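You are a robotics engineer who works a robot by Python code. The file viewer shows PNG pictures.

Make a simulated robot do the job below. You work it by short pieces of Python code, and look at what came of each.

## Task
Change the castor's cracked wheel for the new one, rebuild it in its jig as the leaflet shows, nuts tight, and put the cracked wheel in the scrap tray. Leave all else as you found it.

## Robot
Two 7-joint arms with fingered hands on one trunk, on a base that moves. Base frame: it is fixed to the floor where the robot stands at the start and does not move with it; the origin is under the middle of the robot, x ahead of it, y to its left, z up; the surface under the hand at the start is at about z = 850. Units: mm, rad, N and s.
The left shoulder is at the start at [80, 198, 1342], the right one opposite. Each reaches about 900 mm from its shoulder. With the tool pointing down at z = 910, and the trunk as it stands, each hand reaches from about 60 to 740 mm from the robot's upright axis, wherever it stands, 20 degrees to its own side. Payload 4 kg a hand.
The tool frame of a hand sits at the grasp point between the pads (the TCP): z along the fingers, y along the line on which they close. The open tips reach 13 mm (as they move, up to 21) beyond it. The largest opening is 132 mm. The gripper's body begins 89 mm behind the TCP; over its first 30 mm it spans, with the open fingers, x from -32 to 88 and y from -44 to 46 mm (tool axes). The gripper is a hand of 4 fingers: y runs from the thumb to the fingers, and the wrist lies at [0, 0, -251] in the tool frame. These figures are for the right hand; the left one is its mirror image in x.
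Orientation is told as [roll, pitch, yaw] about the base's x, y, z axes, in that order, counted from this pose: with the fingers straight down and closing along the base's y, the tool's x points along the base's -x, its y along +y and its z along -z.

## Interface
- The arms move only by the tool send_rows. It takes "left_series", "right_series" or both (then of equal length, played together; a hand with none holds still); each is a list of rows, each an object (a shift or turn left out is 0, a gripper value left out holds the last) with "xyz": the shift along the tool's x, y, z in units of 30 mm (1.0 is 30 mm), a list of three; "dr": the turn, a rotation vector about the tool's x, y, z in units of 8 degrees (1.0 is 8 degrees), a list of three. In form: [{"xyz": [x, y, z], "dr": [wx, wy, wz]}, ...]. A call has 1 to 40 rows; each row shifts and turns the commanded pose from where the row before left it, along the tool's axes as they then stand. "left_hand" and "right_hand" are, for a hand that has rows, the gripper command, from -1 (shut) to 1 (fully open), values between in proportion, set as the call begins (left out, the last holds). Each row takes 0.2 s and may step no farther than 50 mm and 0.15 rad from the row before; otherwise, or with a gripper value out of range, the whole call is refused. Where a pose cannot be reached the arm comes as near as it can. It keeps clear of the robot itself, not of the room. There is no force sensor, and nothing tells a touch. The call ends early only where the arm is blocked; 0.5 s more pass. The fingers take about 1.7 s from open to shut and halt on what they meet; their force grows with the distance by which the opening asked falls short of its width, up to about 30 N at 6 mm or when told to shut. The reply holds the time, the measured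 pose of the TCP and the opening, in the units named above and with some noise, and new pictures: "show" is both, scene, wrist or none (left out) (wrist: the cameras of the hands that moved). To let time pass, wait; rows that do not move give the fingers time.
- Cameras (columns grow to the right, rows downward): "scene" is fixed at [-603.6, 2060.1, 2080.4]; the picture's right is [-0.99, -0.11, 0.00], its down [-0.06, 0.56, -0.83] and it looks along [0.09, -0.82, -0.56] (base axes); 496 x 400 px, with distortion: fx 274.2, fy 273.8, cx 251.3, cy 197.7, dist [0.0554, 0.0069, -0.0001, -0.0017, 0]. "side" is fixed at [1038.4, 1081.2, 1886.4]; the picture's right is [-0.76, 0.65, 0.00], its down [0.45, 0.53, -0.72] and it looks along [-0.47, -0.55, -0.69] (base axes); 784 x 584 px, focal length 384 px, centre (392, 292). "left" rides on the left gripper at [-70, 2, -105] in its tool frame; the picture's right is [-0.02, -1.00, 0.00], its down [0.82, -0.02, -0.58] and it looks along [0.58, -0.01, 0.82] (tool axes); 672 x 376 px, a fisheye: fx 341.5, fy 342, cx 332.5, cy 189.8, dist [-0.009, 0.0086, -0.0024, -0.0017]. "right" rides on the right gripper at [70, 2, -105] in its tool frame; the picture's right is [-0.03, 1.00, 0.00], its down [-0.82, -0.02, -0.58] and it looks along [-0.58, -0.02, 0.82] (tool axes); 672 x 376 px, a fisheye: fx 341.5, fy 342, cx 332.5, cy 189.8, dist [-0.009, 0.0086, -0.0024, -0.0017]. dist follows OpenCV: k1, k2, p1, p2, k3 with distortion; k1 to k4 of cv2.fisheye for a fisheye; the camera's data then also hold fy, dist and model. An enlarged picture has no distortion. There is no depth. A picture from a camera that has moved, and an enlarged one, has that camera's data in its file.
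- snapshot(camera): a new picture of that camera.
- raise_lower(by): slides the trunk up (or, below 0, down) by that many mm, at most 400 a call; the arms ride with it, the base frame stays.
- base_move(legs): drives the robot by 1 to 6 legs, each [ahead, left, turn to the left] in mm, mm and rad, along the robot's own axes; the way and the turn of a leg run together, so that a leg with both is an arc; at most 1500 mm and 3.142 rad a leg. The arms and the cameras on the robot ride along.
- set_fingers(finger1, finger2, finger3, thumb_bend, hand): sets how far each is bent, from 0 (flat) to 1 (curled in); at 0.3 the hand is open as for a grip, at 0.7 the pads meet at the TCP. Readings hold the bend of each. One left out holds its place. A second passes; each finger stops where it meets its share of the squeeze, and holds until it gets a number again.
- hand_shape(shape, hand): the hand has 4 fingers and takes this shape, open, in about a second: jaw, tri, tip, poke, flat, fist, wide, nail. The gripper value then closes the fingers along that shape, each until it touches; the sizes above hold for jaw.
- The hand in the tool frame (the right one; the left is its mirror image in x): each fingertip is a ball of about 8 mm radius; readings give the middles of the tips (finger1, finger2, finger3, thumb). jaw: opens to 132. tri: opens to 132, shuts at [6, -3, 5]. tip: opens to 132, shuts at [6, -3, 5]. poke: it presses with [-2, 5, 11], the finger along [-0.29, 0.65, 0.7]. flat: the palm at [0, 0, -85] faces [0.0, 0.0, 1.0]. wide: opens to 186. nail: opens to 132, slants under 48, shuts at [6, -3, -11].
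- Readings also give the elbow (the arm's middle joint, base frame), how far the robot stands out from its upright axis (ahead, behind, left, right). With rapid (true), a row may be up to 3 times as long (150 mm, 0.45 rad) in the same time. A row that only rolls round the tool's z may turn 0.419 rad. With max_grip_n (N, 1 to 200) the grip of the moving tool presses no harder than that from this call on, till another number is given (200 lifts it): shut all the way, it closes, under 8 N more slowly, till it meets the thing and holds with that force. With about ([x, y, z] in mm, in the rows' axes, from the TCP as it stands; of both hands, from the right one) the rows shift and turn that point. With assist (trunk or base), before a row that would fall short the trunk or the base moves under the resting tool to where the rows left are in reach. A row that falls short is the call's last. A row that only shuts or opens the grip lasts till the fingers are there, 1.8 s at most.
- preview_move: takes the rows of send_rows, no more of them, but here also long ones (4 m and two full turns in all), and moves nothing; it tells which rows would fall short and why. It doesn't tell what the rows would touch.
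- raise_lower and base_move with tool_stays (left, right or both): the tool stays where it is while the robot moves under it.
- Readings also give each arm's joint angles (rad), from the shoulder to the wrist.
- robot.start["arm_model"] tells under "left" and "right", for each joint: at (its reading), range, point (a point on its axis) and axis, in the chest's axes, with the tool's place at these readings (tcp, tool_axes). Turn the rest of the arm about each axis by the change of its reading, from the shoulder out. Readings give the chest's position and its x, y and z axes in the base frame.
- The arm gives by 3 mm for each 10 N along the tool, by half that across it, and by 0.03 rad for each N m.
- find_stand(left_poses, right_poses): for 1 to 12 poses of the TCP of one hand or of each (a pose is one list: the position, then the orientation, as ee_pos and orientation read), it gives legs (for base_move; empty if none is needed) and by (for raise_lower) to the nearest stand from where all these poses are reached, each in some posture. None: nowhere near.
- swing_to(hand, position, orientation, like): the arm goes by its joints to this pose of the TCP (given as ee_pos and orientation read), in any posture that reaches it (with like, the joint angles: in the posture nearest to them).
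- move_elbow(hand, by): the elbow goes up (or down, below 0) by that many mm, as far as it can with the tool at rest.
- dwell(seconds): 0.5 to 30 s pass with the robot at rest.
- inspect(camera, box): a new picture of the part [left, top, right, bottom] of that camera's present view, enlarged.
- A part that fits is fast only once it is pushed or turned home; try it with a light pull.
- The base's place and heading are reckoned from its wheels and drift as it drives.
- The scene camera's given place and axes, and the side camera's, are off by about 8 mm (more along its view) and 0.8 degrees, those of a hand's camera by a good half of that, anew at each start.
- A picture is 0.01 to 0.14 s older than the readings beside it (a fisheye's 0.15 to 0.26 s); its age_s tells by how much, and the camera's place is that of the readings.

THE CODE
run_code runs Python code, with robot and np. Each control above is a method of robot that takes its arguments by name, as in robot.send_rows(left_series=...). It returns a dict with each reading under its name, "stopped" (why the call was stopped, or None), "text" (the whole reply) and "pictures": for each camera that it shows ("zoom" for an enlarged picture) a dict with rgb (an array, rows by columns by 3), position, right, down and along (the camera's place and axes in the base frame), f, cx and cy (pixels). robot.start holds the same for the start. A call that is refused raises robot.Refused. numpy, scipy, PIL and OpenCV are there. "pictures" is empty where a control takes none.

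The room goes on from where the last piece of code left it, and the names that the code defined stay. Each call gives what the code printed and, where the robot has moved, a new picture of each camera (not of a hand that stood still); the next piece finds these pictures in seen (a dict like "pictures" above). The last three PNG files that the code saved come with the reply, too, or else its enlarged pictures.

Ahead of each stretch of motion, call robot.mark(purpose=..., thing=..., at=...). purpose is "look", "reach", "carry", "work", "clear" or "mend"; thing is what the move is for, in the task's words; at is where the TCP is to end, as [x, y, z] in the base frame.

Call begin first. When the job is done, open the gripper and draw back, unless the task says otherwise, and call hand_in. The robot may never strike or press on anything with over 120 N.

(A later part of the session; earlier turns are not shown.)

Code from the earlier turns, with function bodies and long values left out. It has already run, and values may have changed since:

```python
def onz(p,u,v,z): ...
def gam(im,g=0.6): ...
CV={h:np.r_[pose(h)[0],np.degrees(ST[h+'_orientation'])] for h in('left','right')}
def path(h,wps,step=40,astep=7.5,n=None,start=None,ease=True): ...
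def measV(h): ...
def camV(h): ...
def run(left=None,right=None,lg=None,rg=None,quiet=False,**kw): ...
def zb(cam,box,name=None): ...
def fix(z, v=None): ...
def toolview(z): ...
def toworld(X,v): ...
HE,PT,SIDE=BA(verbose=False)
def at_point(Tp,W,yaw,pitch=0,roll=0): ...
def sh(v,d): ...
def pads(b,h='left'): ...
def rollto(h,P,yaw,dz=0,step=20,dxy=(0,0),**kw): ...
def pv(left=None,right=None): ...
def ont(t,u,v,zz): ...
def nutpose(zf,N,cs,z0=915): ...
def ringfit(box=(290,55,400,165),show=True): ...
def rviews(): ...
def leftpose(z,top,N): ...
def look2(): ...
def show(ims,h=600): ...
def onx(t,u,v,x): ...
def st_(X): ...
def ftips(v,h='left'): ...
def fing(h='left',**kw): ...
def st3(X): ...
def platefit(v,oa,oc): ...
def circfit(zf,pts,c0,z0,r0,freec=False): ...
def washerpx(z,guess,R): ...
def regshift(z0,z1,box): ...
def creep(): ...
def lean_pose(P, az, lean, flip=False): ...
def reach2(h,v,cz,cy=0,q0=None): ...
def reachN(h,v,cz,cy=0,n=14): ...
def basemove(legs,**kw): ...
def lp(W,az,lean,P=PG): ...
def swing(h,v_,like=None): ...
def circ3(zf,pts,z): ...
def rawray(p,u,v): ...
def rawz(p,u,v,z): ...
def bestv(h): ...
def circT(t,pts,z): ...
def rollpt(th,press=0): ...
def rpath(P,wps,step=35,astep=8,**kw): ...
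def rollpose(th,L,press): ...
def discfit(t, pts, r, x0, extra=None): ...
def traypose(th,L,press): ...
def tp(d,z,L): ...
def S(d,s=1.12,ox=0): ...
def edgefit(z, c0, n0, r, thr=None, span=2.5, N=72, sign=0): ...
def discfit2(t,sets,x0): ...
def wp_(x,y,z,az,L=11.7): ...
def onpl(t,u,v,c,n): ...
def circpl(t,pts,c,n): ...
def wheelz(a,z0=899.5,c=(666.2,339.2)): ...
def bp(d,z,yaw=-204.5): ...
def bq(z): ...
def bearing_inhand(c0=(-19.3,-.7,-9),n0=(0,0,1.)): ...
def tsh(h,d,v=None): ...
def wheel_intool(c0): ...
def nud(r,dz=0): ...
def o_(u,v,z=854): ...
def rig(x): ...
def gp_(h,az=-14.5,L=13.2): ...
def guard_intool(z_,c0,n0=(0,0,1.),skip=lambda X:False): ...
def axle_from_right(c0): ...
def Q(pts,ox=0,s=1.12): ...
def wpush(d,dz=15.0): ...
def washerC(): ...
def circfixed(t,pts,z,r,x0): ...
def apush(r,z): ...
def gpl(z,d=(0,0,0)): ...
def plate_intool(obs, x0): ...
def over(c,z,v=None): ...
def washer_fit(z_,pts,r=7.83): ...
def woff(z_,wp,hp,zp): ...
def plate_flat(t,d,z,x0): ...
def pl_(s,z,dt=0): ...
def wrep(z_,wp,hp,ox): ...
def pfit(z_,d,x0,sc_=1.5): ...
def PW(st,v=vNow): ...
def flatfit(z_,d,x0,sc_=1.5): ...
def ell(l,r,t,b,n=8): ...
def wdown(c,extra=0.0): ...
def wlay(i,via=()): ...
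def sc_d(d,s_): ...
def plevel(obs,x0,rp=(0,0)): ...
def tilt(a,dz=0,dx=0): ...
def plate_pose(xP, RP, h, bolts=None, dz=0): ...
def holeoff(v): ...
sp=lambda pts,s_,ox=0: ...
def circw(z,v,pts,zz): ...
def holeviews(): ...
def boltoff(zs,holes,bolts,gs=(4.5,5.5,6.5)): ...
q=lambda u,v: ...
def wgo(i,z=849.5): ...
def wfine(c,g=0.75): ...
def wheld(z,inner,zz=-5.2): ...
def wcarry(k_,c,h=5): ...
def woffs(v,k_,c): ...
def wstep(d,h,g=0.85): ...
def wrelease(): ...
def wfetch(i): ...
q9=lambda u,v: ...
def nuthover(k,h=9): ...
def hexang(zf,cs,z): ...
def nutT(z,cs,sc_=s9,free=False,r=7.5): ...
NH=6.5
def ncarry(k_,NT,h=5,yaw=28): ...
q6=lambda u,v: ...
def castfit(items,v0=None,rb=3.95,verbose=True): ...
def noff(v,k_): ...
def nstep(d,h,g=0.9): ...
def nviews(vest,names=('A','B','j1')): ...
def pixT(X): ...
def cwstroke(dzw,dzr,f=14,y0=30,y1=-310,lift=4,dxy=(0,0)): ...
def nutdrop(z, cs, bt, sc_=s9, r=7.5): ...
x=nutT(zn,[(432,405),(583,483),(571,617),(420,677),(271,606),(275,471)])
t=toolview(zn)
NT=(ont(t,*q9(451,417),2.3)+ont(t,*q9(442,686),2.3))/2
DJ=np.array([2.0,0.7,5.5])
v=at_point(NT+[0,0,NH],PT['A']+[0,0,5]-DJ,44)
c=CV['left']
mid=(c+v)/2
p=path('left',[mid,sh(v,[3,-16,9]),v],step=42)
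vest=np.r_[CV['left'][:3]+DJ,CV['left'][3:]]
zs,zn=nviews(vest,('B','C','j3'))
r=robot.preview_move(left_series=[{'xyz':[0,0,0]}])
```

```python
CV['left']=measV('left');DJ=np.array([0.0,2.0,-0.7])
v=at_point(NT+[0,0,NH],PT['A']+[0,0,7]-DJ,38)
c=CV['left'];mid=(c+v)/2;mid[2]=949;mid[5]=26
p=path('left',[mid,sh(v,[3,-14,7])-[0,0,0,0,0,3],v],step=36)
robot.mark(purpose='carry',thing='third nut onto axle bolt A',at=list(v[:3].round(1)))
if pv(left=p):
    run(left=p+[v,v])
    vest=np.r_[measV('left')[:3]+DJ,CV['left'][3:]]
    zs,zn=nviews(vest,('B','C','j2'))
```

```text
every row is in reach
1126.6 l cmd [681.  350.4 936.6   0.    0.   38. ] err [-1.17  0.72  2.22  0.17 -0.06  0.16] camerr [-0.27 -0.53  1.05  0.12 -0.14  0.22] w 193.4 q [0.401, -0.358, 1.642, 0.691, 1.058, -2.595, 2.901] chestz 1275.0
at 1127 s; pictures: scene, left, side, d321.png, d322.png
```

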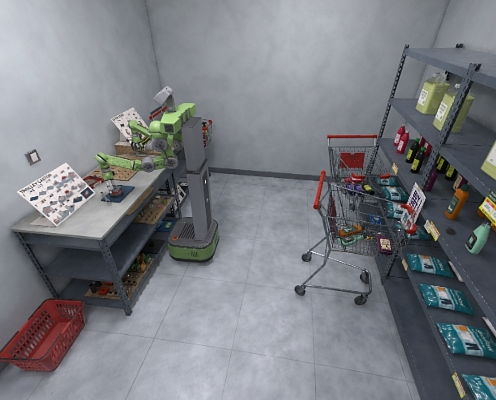

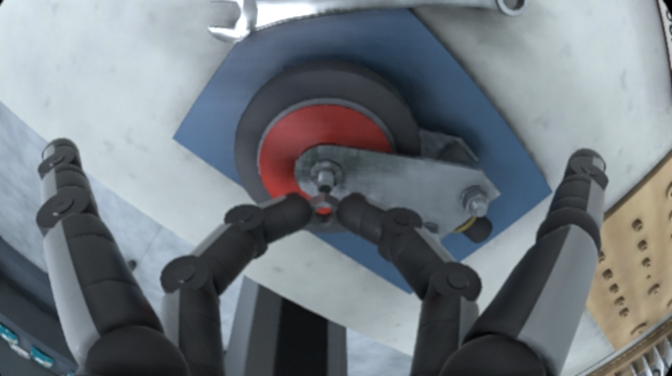

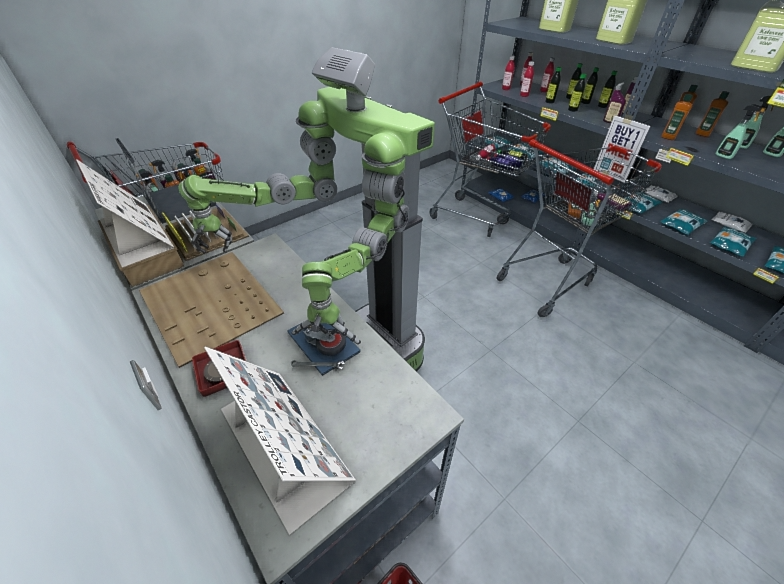

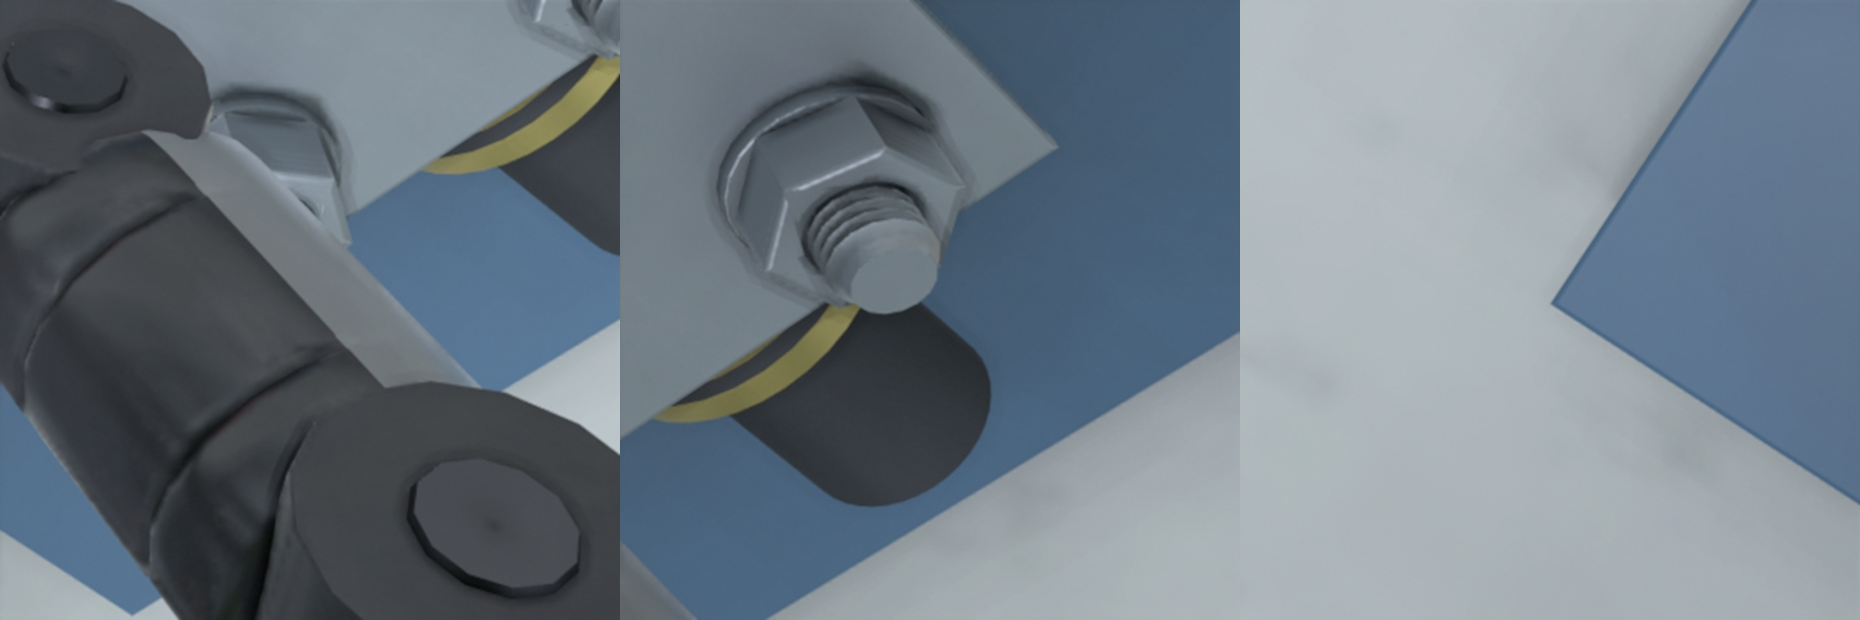

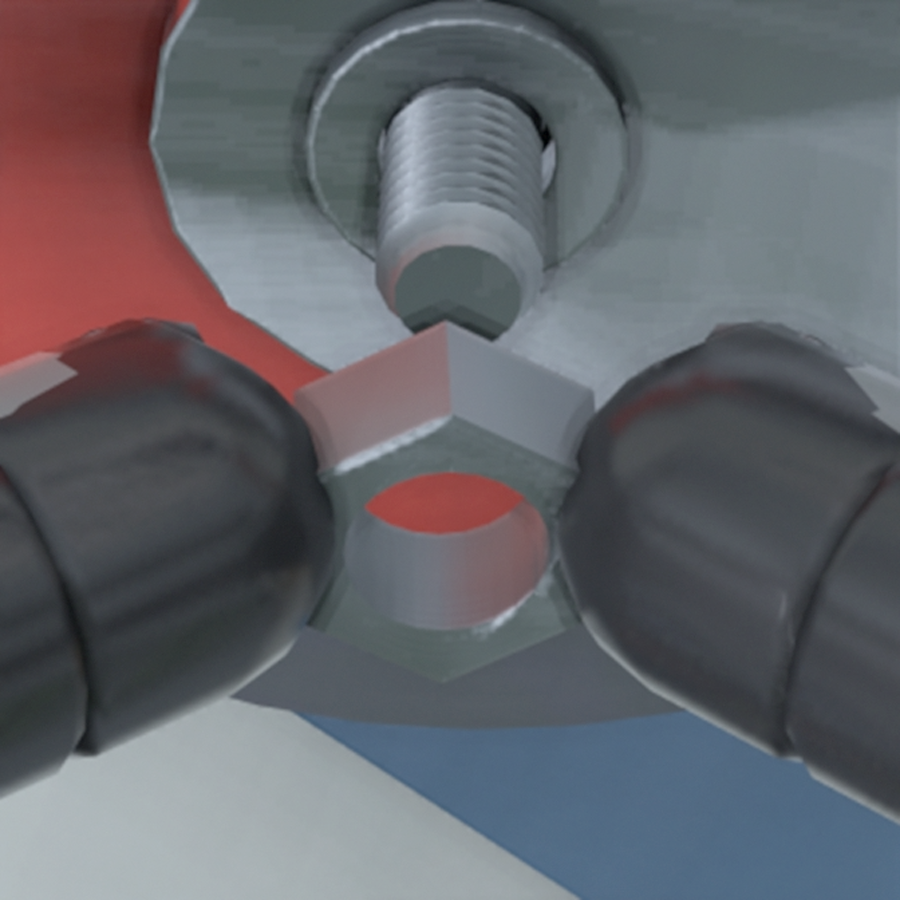

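```python
t=toolview(zn);NT=(ont(t,*q9(452,416),2.3)+ont(t,*q9(443,683),2.3))/2;print(NT)
v0=np.r_[measV('left')[:3]+DJ,(measV('left')[3:]+camV('left')[3:])/2]
vv=castfit([(zn,'pt','A',q9(458,297)),(zs[1],'pt','C',q6(893-620,281)),(zs[2],'pt','j2',q6(1553-1240,303))],v0=v0)
d=noff(vv,'A')
zf=fix(zn,vv);Aw=onz(zf,*q9(458,297),920.1);print('A seen',Aw.round(2),(toworld(NT+[0,0,NH],vv)-Aw).round(2))
```

```text
[19.258 -1.295  2.3  ]
pose [680.31 351.9  940.3    0.13  -0.1   38.07] d [-0.66  1.52  3.72  0.13 -0.1   0.07] res [-0.1  0.   0.1  0.2 -0.  -0.  -0.   0.1  0. ]
nut bottom - bolt top [-0.53 -0.44 11.38] in tool [  0.67   0.01 -11.39]
A seen [666.47 339.39 920.1 ] [-0.53 -0.36 11.36]
at 1127 s; pictures: none, as the robot has not moved
```

```python
nstep(d,1.8,g=0.8)
vest=np.r_[CV['left'][:3]+[-0.66,1.5,3.5],CV['left'][3:]]
zs,zn=nviews(vest,('j1','C','j2'))
```

```text
1127.4 l cmd [681.4 350.7 927.    0.    0.   38. ] err [ 0.    1.47  2.41  0.17 -0.06  0.16] camerr [ 3.24  2.26  1.91  0.06 -0.33  0.21] w 193.3 q [0.403, -0.346, 1.6, 0.709, 1.031, -2.564, 2.873] chestz 1275.0
at 1128 s; pictures: scene, left, side, d323.png, d324.png
```

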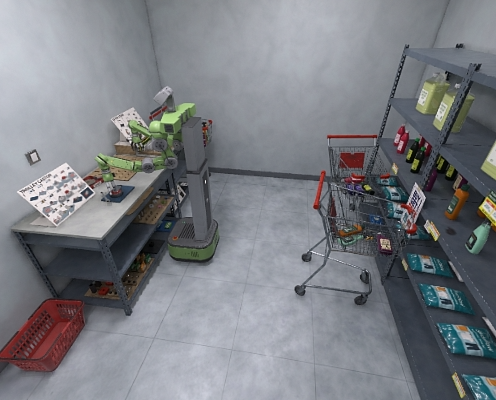

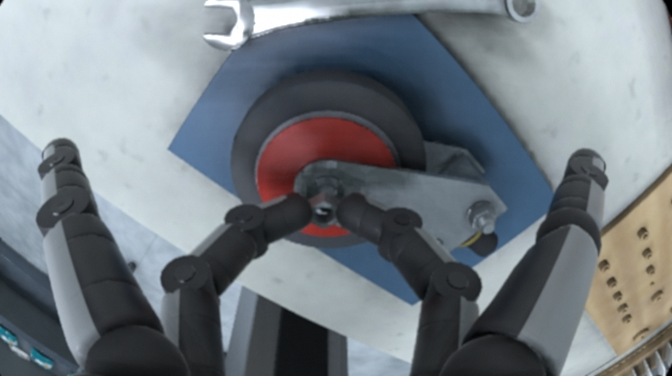

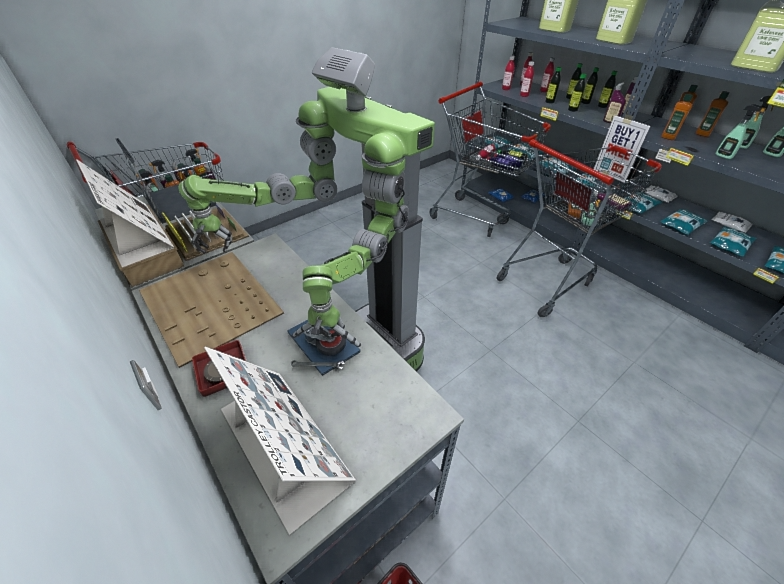

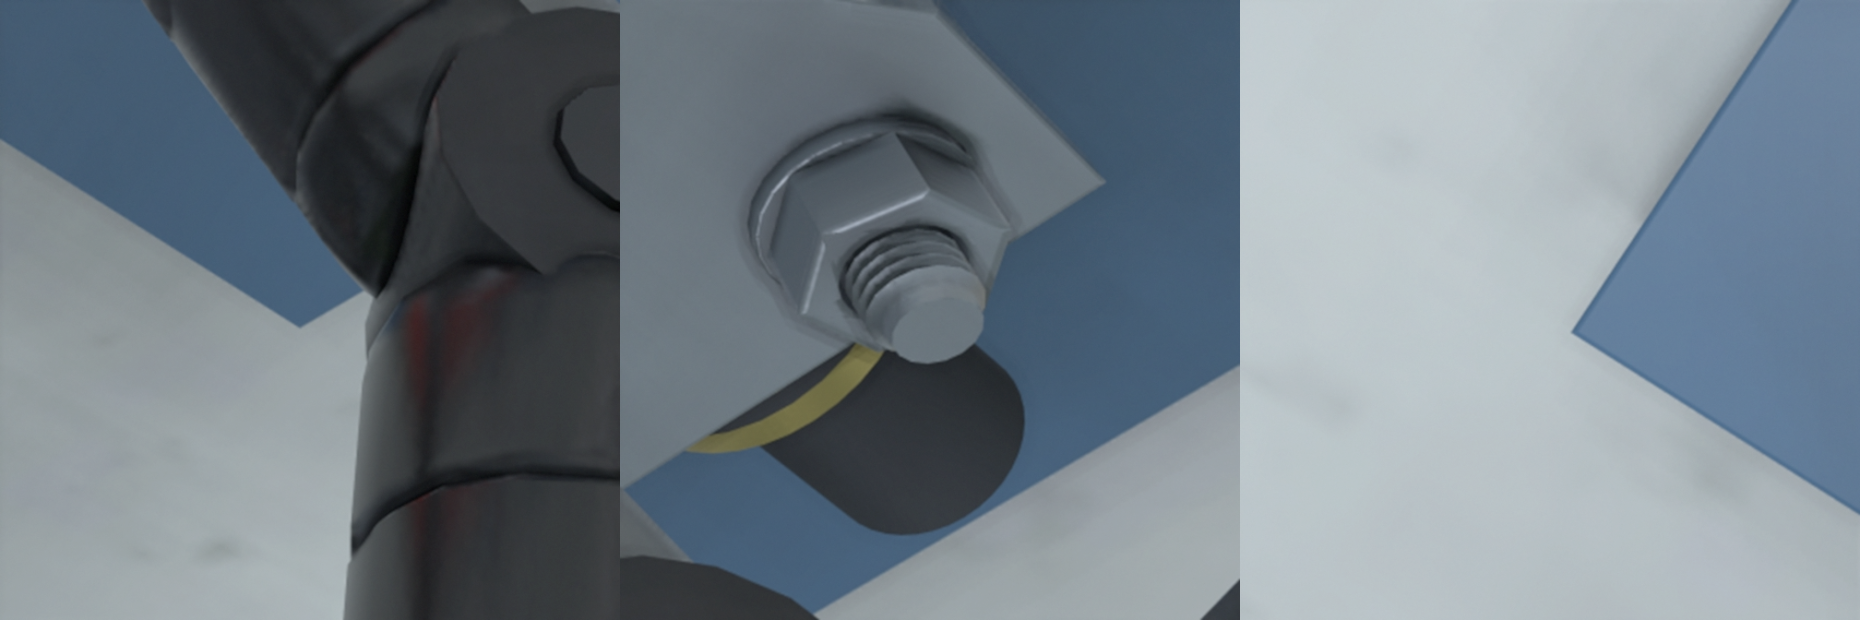

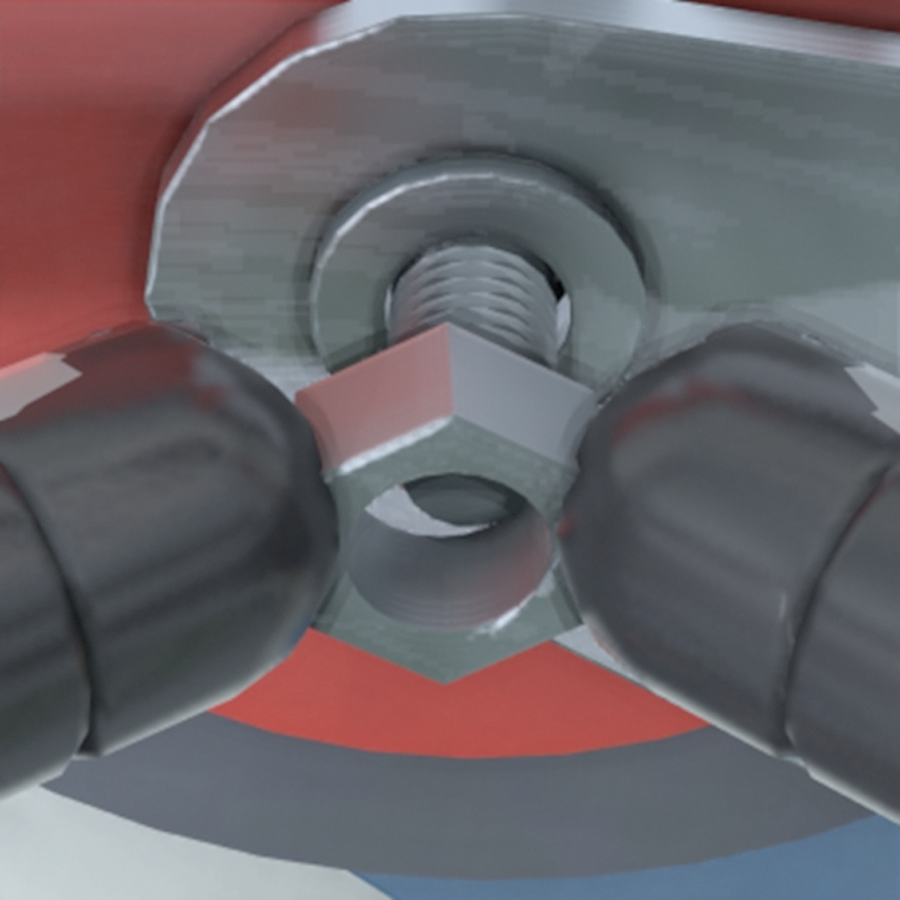

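```python
t=toolview(zn);NT=(ont(t,*q9(453,417),2.3)+ont(t,*q9(445,684),2.3))/2;print(NT)
v0=np.r_[CV['left'][:3]+[0.5,2.5,2.5],(measV('left')[3:]+camV('left')[3:])/2]
vv=castfit([(zs[0],'pt','j1',q6(300,327)),(zs[1],'pt','C',q6(938-620,329)),(zs[2],'pt','j2',q6(1573-1240,332)),(zn,'side','A',[q9(388,335),q9(557,350)])],v0=v0)
d=noff(vv,'A')
```

```text
[19.311 -1.359  2.3  ]
pose [681.07 353.61 929.58   0.07  -0.27  38.26] d [-0.33  2.88  2.58  0.07 -0.27  0.26] res [ 0.   0.7 -0.9  0.2 -0.6  0.6 -0.6  0.3  0.5  0.1]
nut bottom - bolt top [0.3  1.16 0.6 ] in tool [-0.95  0.72 -0.6 ]
at 1130 s; pictures: none, as the robot has not moved
```

```python
nstep(d,0.6,g=1.0)
vest=np.r_[CV['left'][:3]+[-0.33,2.7,2.6],CV['left'][3:]]
zs,zn=nviews(vest,('j1','C','j2'))
```

```text
1130.4 l cmd [681.1 349.6 927.    0.    0.   38. ] err [ 0.2   2.93  2.31  0.17 -0.06  0.16] camerr [ 0.89  0.22  0.18  0.1  -0.19  0.2 ] w 193.3 q [0.401, -0.354, 1.606, 0.71, 1.031, -2.564, 2.875] chestz 1275.0
at 1130 s; pictures: scene, side, d325.png, d326.png
```

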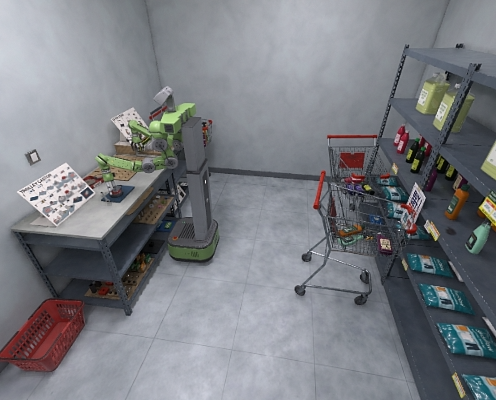

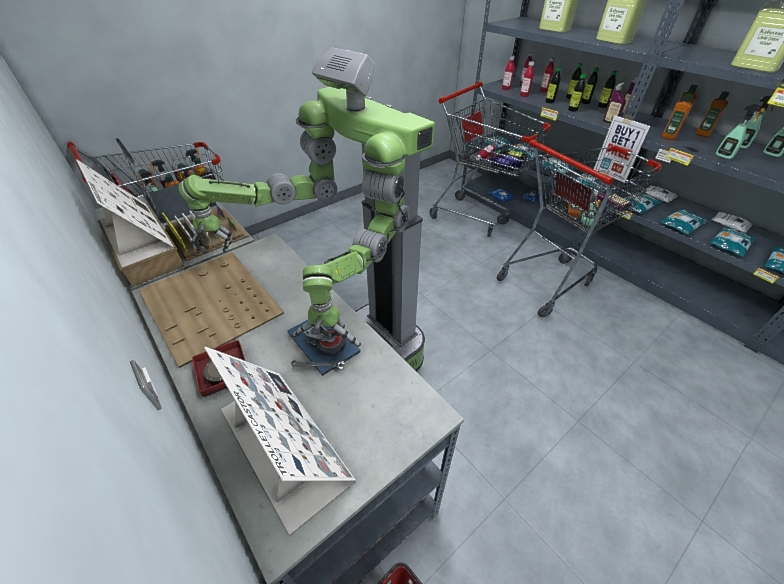

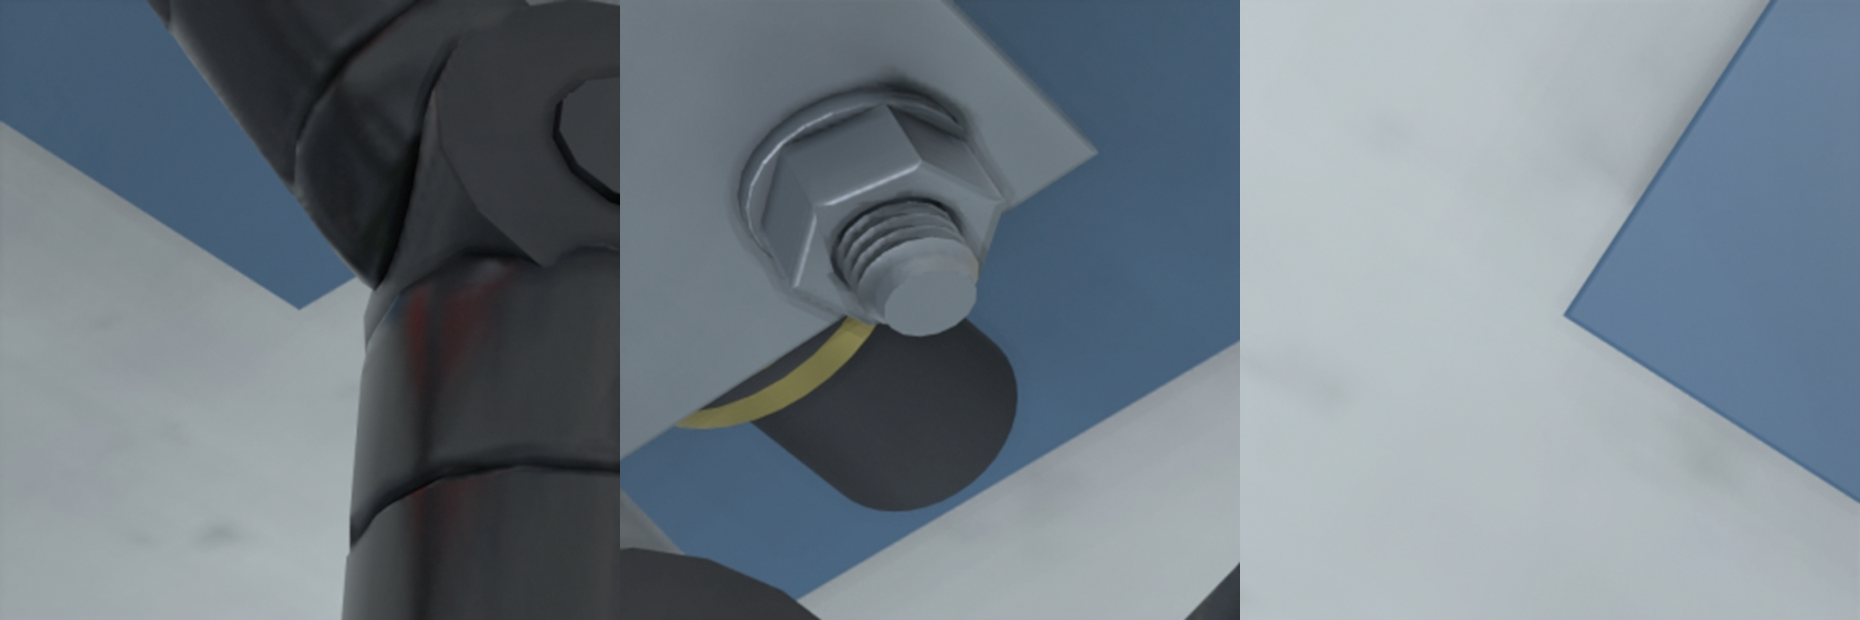

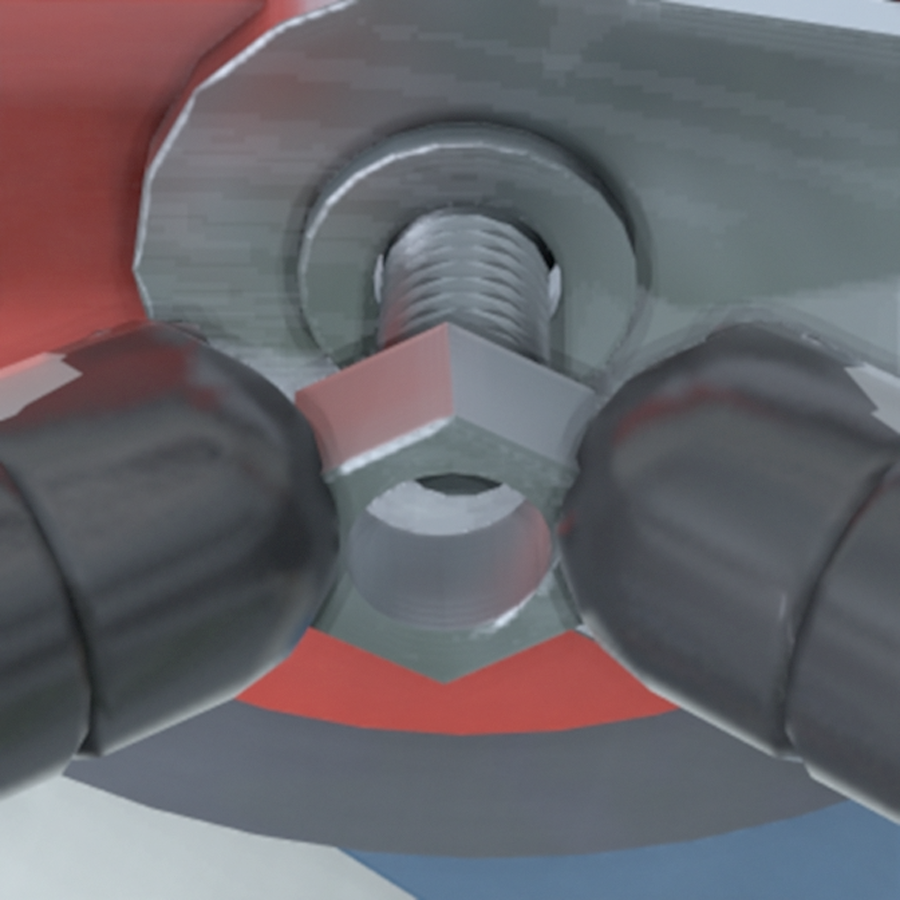

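```python
v0=np.r_[CV['left'][:3]+[-0.3,2.5,2.5],(measV('left')[3:]+camV('left')[3:])/2]
vv=castfit([(zs[0],'pt','j1',q6(299,309)),(zs[1],'pt','C',q6(930-620,302)),(zs[2],'pt','j2',q6(1564-1240,316)),(zn,'side','A',[q9(380,335),q9(549,350)])],v0=v0)
d=noff(vv,'A')
```

```text
pose [680.16 352.41 929.72   0.07  -0.21  38.2 ] d [-0.93  2.84  2.73  0.07 -0.21  0.2 ] res [ 0.   0.8 -0.9  0.3 -0.6  0.5 -0.5  0.4  0.5  0. ]
nut bottom - bolt top [-0.63 -0.04  0.76] in tool [ 0.51  0.36 -0.77]
at 1130 s; pictures: none, as the robot has not moved
```

```python
v0=CV['left'].copy()
robot.mark(purpose='carry',thing='third nut onto axle bolt A',at=list(sh(v0,[0.3,0,-5.0])[:3].round(1)))
run(left=[sh(v0,[0.35,0,-1.2]),sh(v0,[0.35,0,-3.2]),sh(v0,[0.35,0,-5.0])]+[sh(v0,[0.35,0,-5.0])]*2)
zn=zb('left',[280,160,370,250]);show([gam(zn['rgb'],.75)],900)
```

```text
1131.5 l cmd [681.4 349.6 922.    0.    0.   38. ] err [ 0.35 -0.47  2.21  0.17 -0.06  0.16] camerr [ 1.85  0.99  0.84  0.2  -0.22  0.31] w 193.3 q [0.4, -0.353, 1.585, 0.721, 1.016, -2.545, 2.861] chestz 1275.0
at 1132 s; pictures: scene, left, side, d327.png
```

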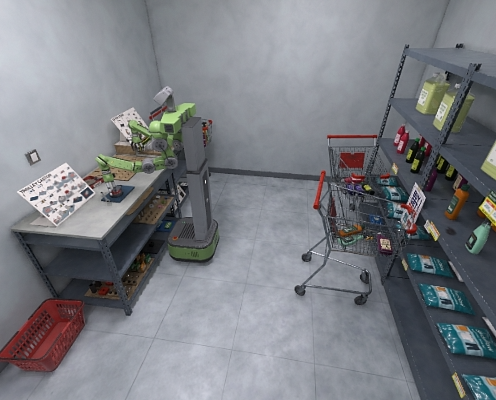

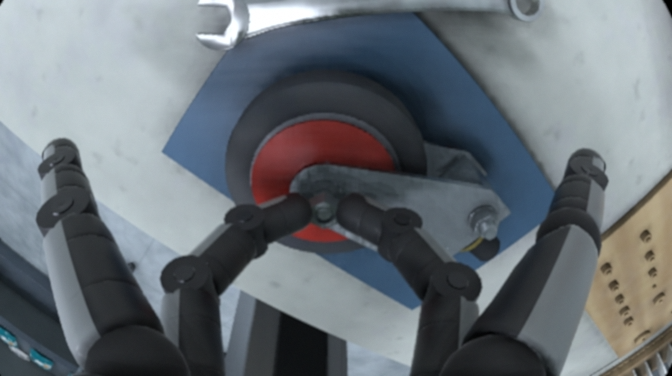

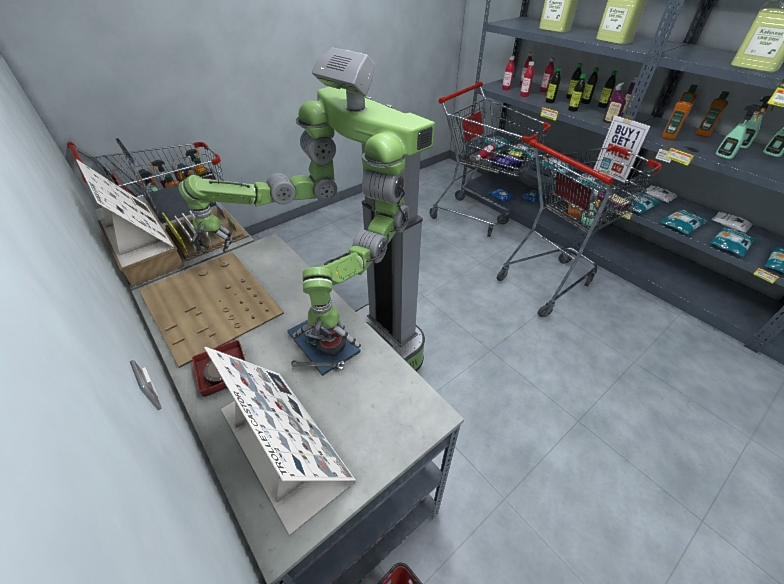

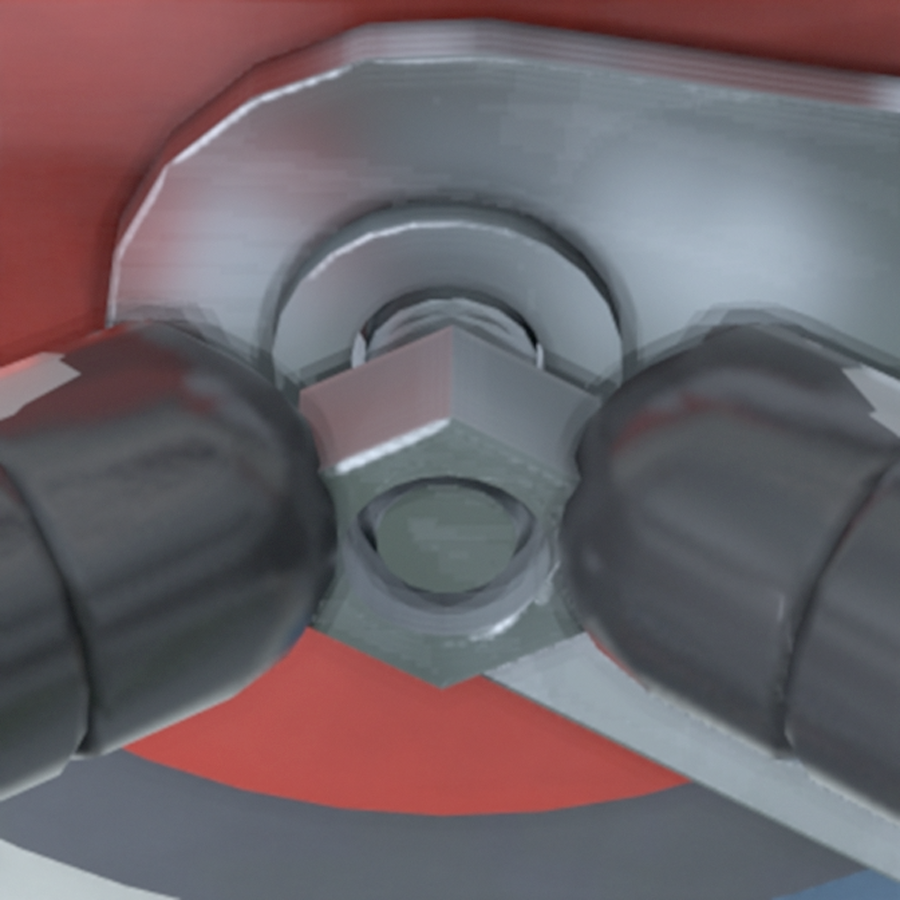

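```python
PN=np.array([19.2,-1.0,4.7])
robot.mark(purpose='work',thing='run nut down axle bolt A',at=[676,354,920])
rollto('left',PN,-300,dz=-1.8,step=22)
zc=zb('left',[280,160,370,250]);show([gam(zc['rgb'],.75)],900);print(CV['left'])
```

```text
1135.6 yaw -300 err [ 0.7  1.2  1.5 -0.2  0.2  0.6] tips [[18.7, 10.7, 2.0], [17.8, -14.1, 3.0]] q7 -2.751
[ 675.668  354.094  920.19     0.       0.    -300.   ]
at 1136 s; pictures: scene, left, side, d328.png
```

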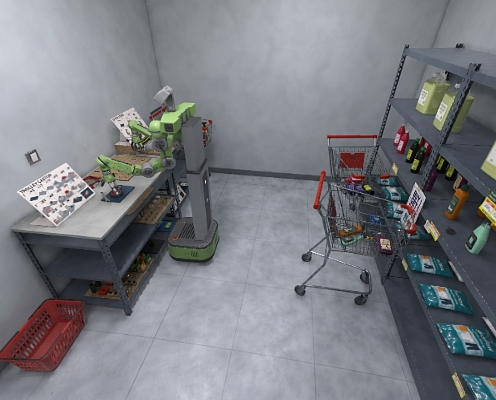

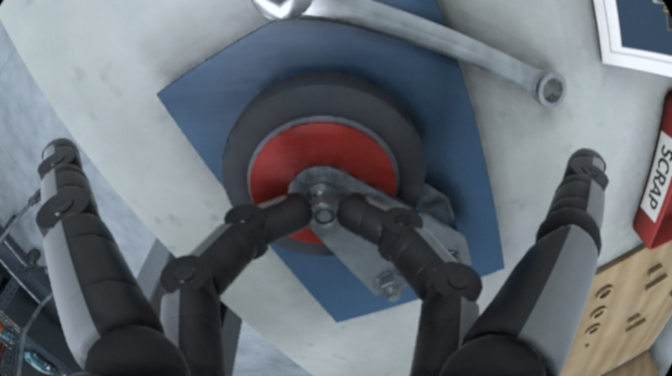

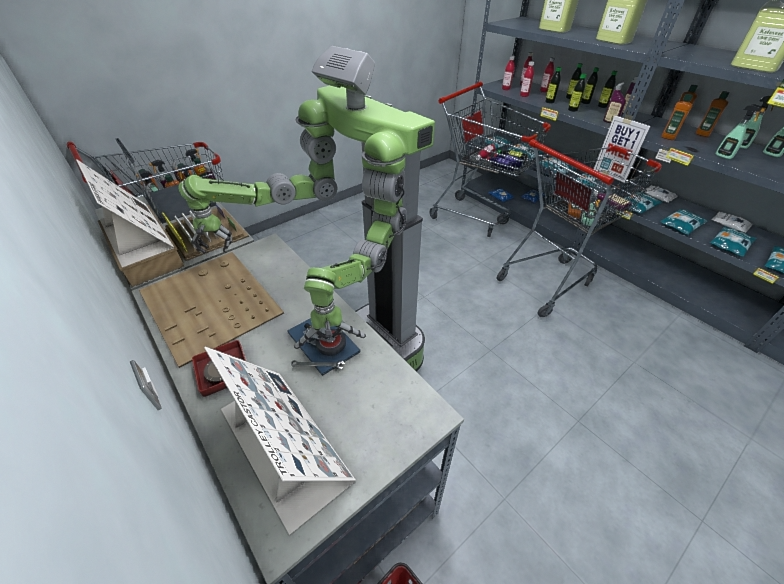

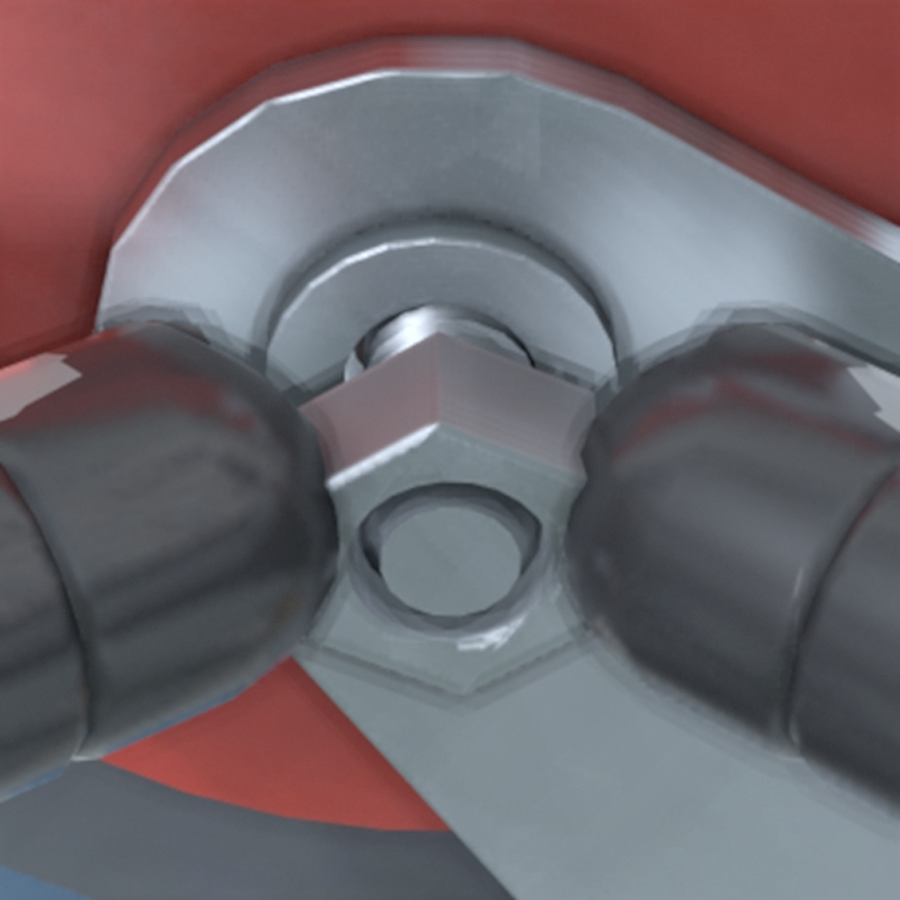

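```python
za,zc=cwstroke(-0.3,-0.5,f=14,y0=44,y1=-302)
za2,zc2=cwstroke(-0.3,-0.4,f=16,y0=44,y1=-302)
show([gam(za['rgb'],.75),gam(za2['rgb'],.75),gam(zc2['rgb'],.75)],620);print(CV['left'])
```

```text
1140.7 pads [[17.5, 16.1, 2.8], [18.3, -17.1, 4.1]]
1144.7 yaw 44 err [ 0.6  0.6  0.9  0.3 -0.1  0.6] tips [[18.3, 18.1, 5.0], [17.5, -18.4, 5.3]] q7 2.939
  1145.8 pads [[18.7, 12.9, 4.0], [18.1, -13.5, 3.3]]
1149.6 yaw -302 err [1.  2.5 3.2 0.2 0.1 0.3] tips [[17.6, 10.5, 2.9], [17.6, -12.0, 4.1]] q7 -2.793
  1150.8 pads [[17.8, 17.3, 3.9], [18.6, -17.7, 4.1]]
1154.6 yaw 44 err [ 1.5 -1.4  2.2  0.2 -0.2  0.7] tips [[17.6, 18.3, 5.5], [17.5, -18.0, 5.5]] q7 2.936
  1155.4 pads [[18.3, 12.5, 3.7], [17.7, -11.6, 4.3]]
1159.4 yaw -302 err [ 0.6  1.1  2.4 -0.1  0.1  0.2] tips [[18.3, 12.5, 3.7], [17.7, -11.6, 4.3]] q7 -2.798
[ 676.26   353.778  918.69     0.       0.    -302.   ]
at 1160 s; pictures: scene, side, d329.png
```

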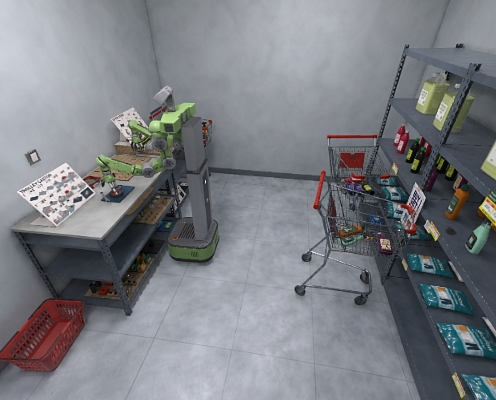

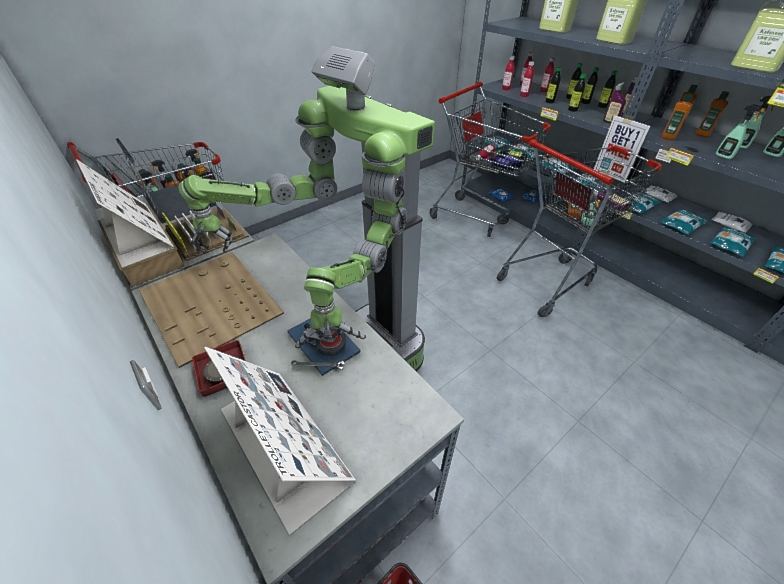

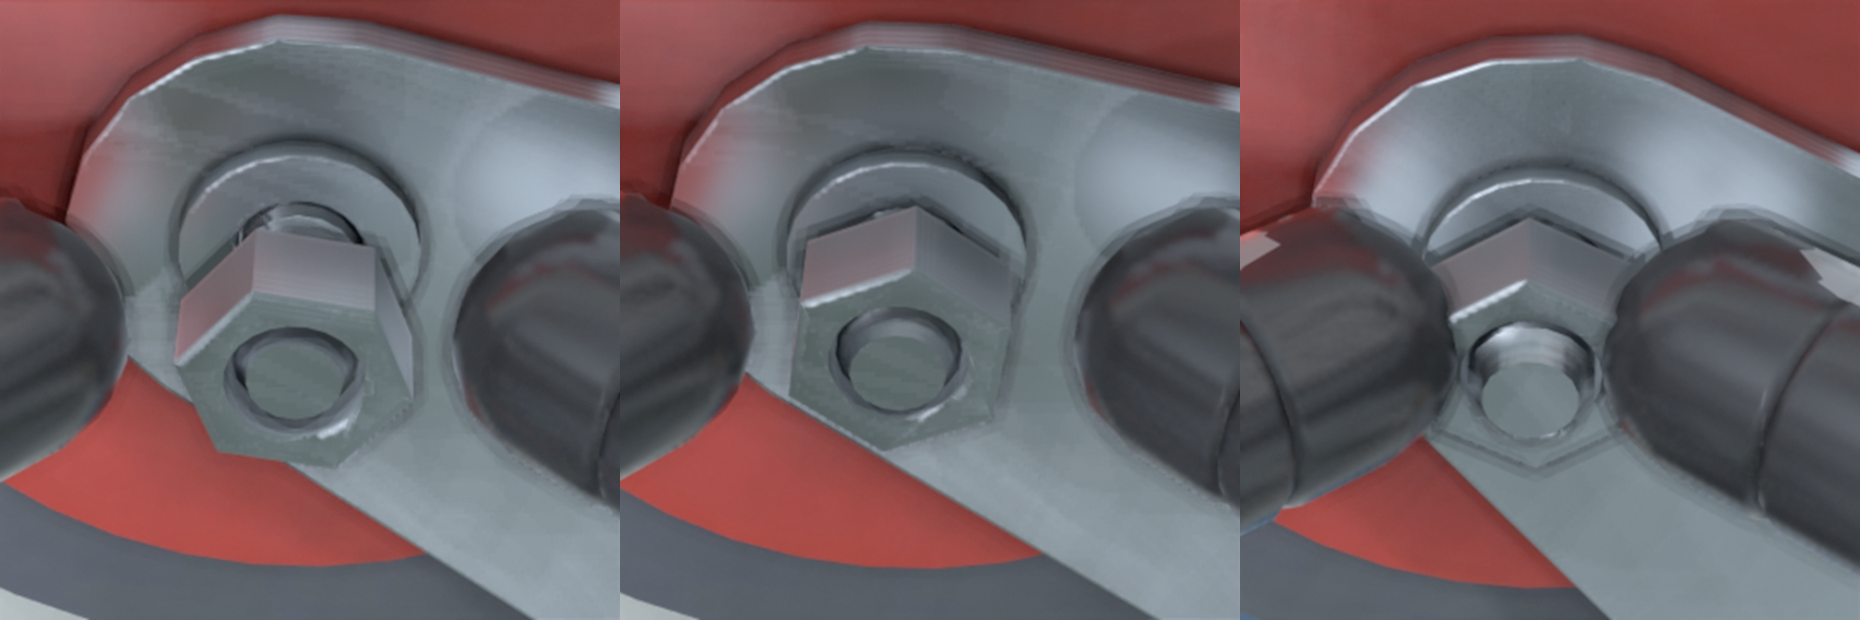

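```python
za,zc=cwstroke(-0.2,-0.2,f=18,y0=44,y1=-302)
pads(0.64)
zn=zb('left',[280,160,370,250])
show([gam(zc['rgb'],.75),gam(zn['rgb'],.75)],900);print(CV['left'])
```

```text
1164.3 pads [[18.5, 17.4, 4.4], [18.2, -17.7, 3.6]]
1168.1 yaw 44 err [-0.1  1.7  5.   0.1 -0.1  0.5] tips [[18.5, 17.4, 4.4], [17.8, -18.2, 4.8]] q7 2.969
  1169.2 pads [[17.9, 11.7, 4.1], [17.8, -12.7, 4.2]]
1173.1 yaw -302 err [ 1.7  2.7  4.6  0.  -0.2 -0. ] tips [[17.9, 11.1, 3.0], [16.8, -11.0, 4.4]] q7 -2.796
  1174.2 pads [[17.8, 17.7, 5.4], [17.5, -17.9, 5.5]]
[ 676.26   353.778  918.29     0.       0.    -302.   ]
at 1174 s; pictures: scene, left, side, d330.png
```

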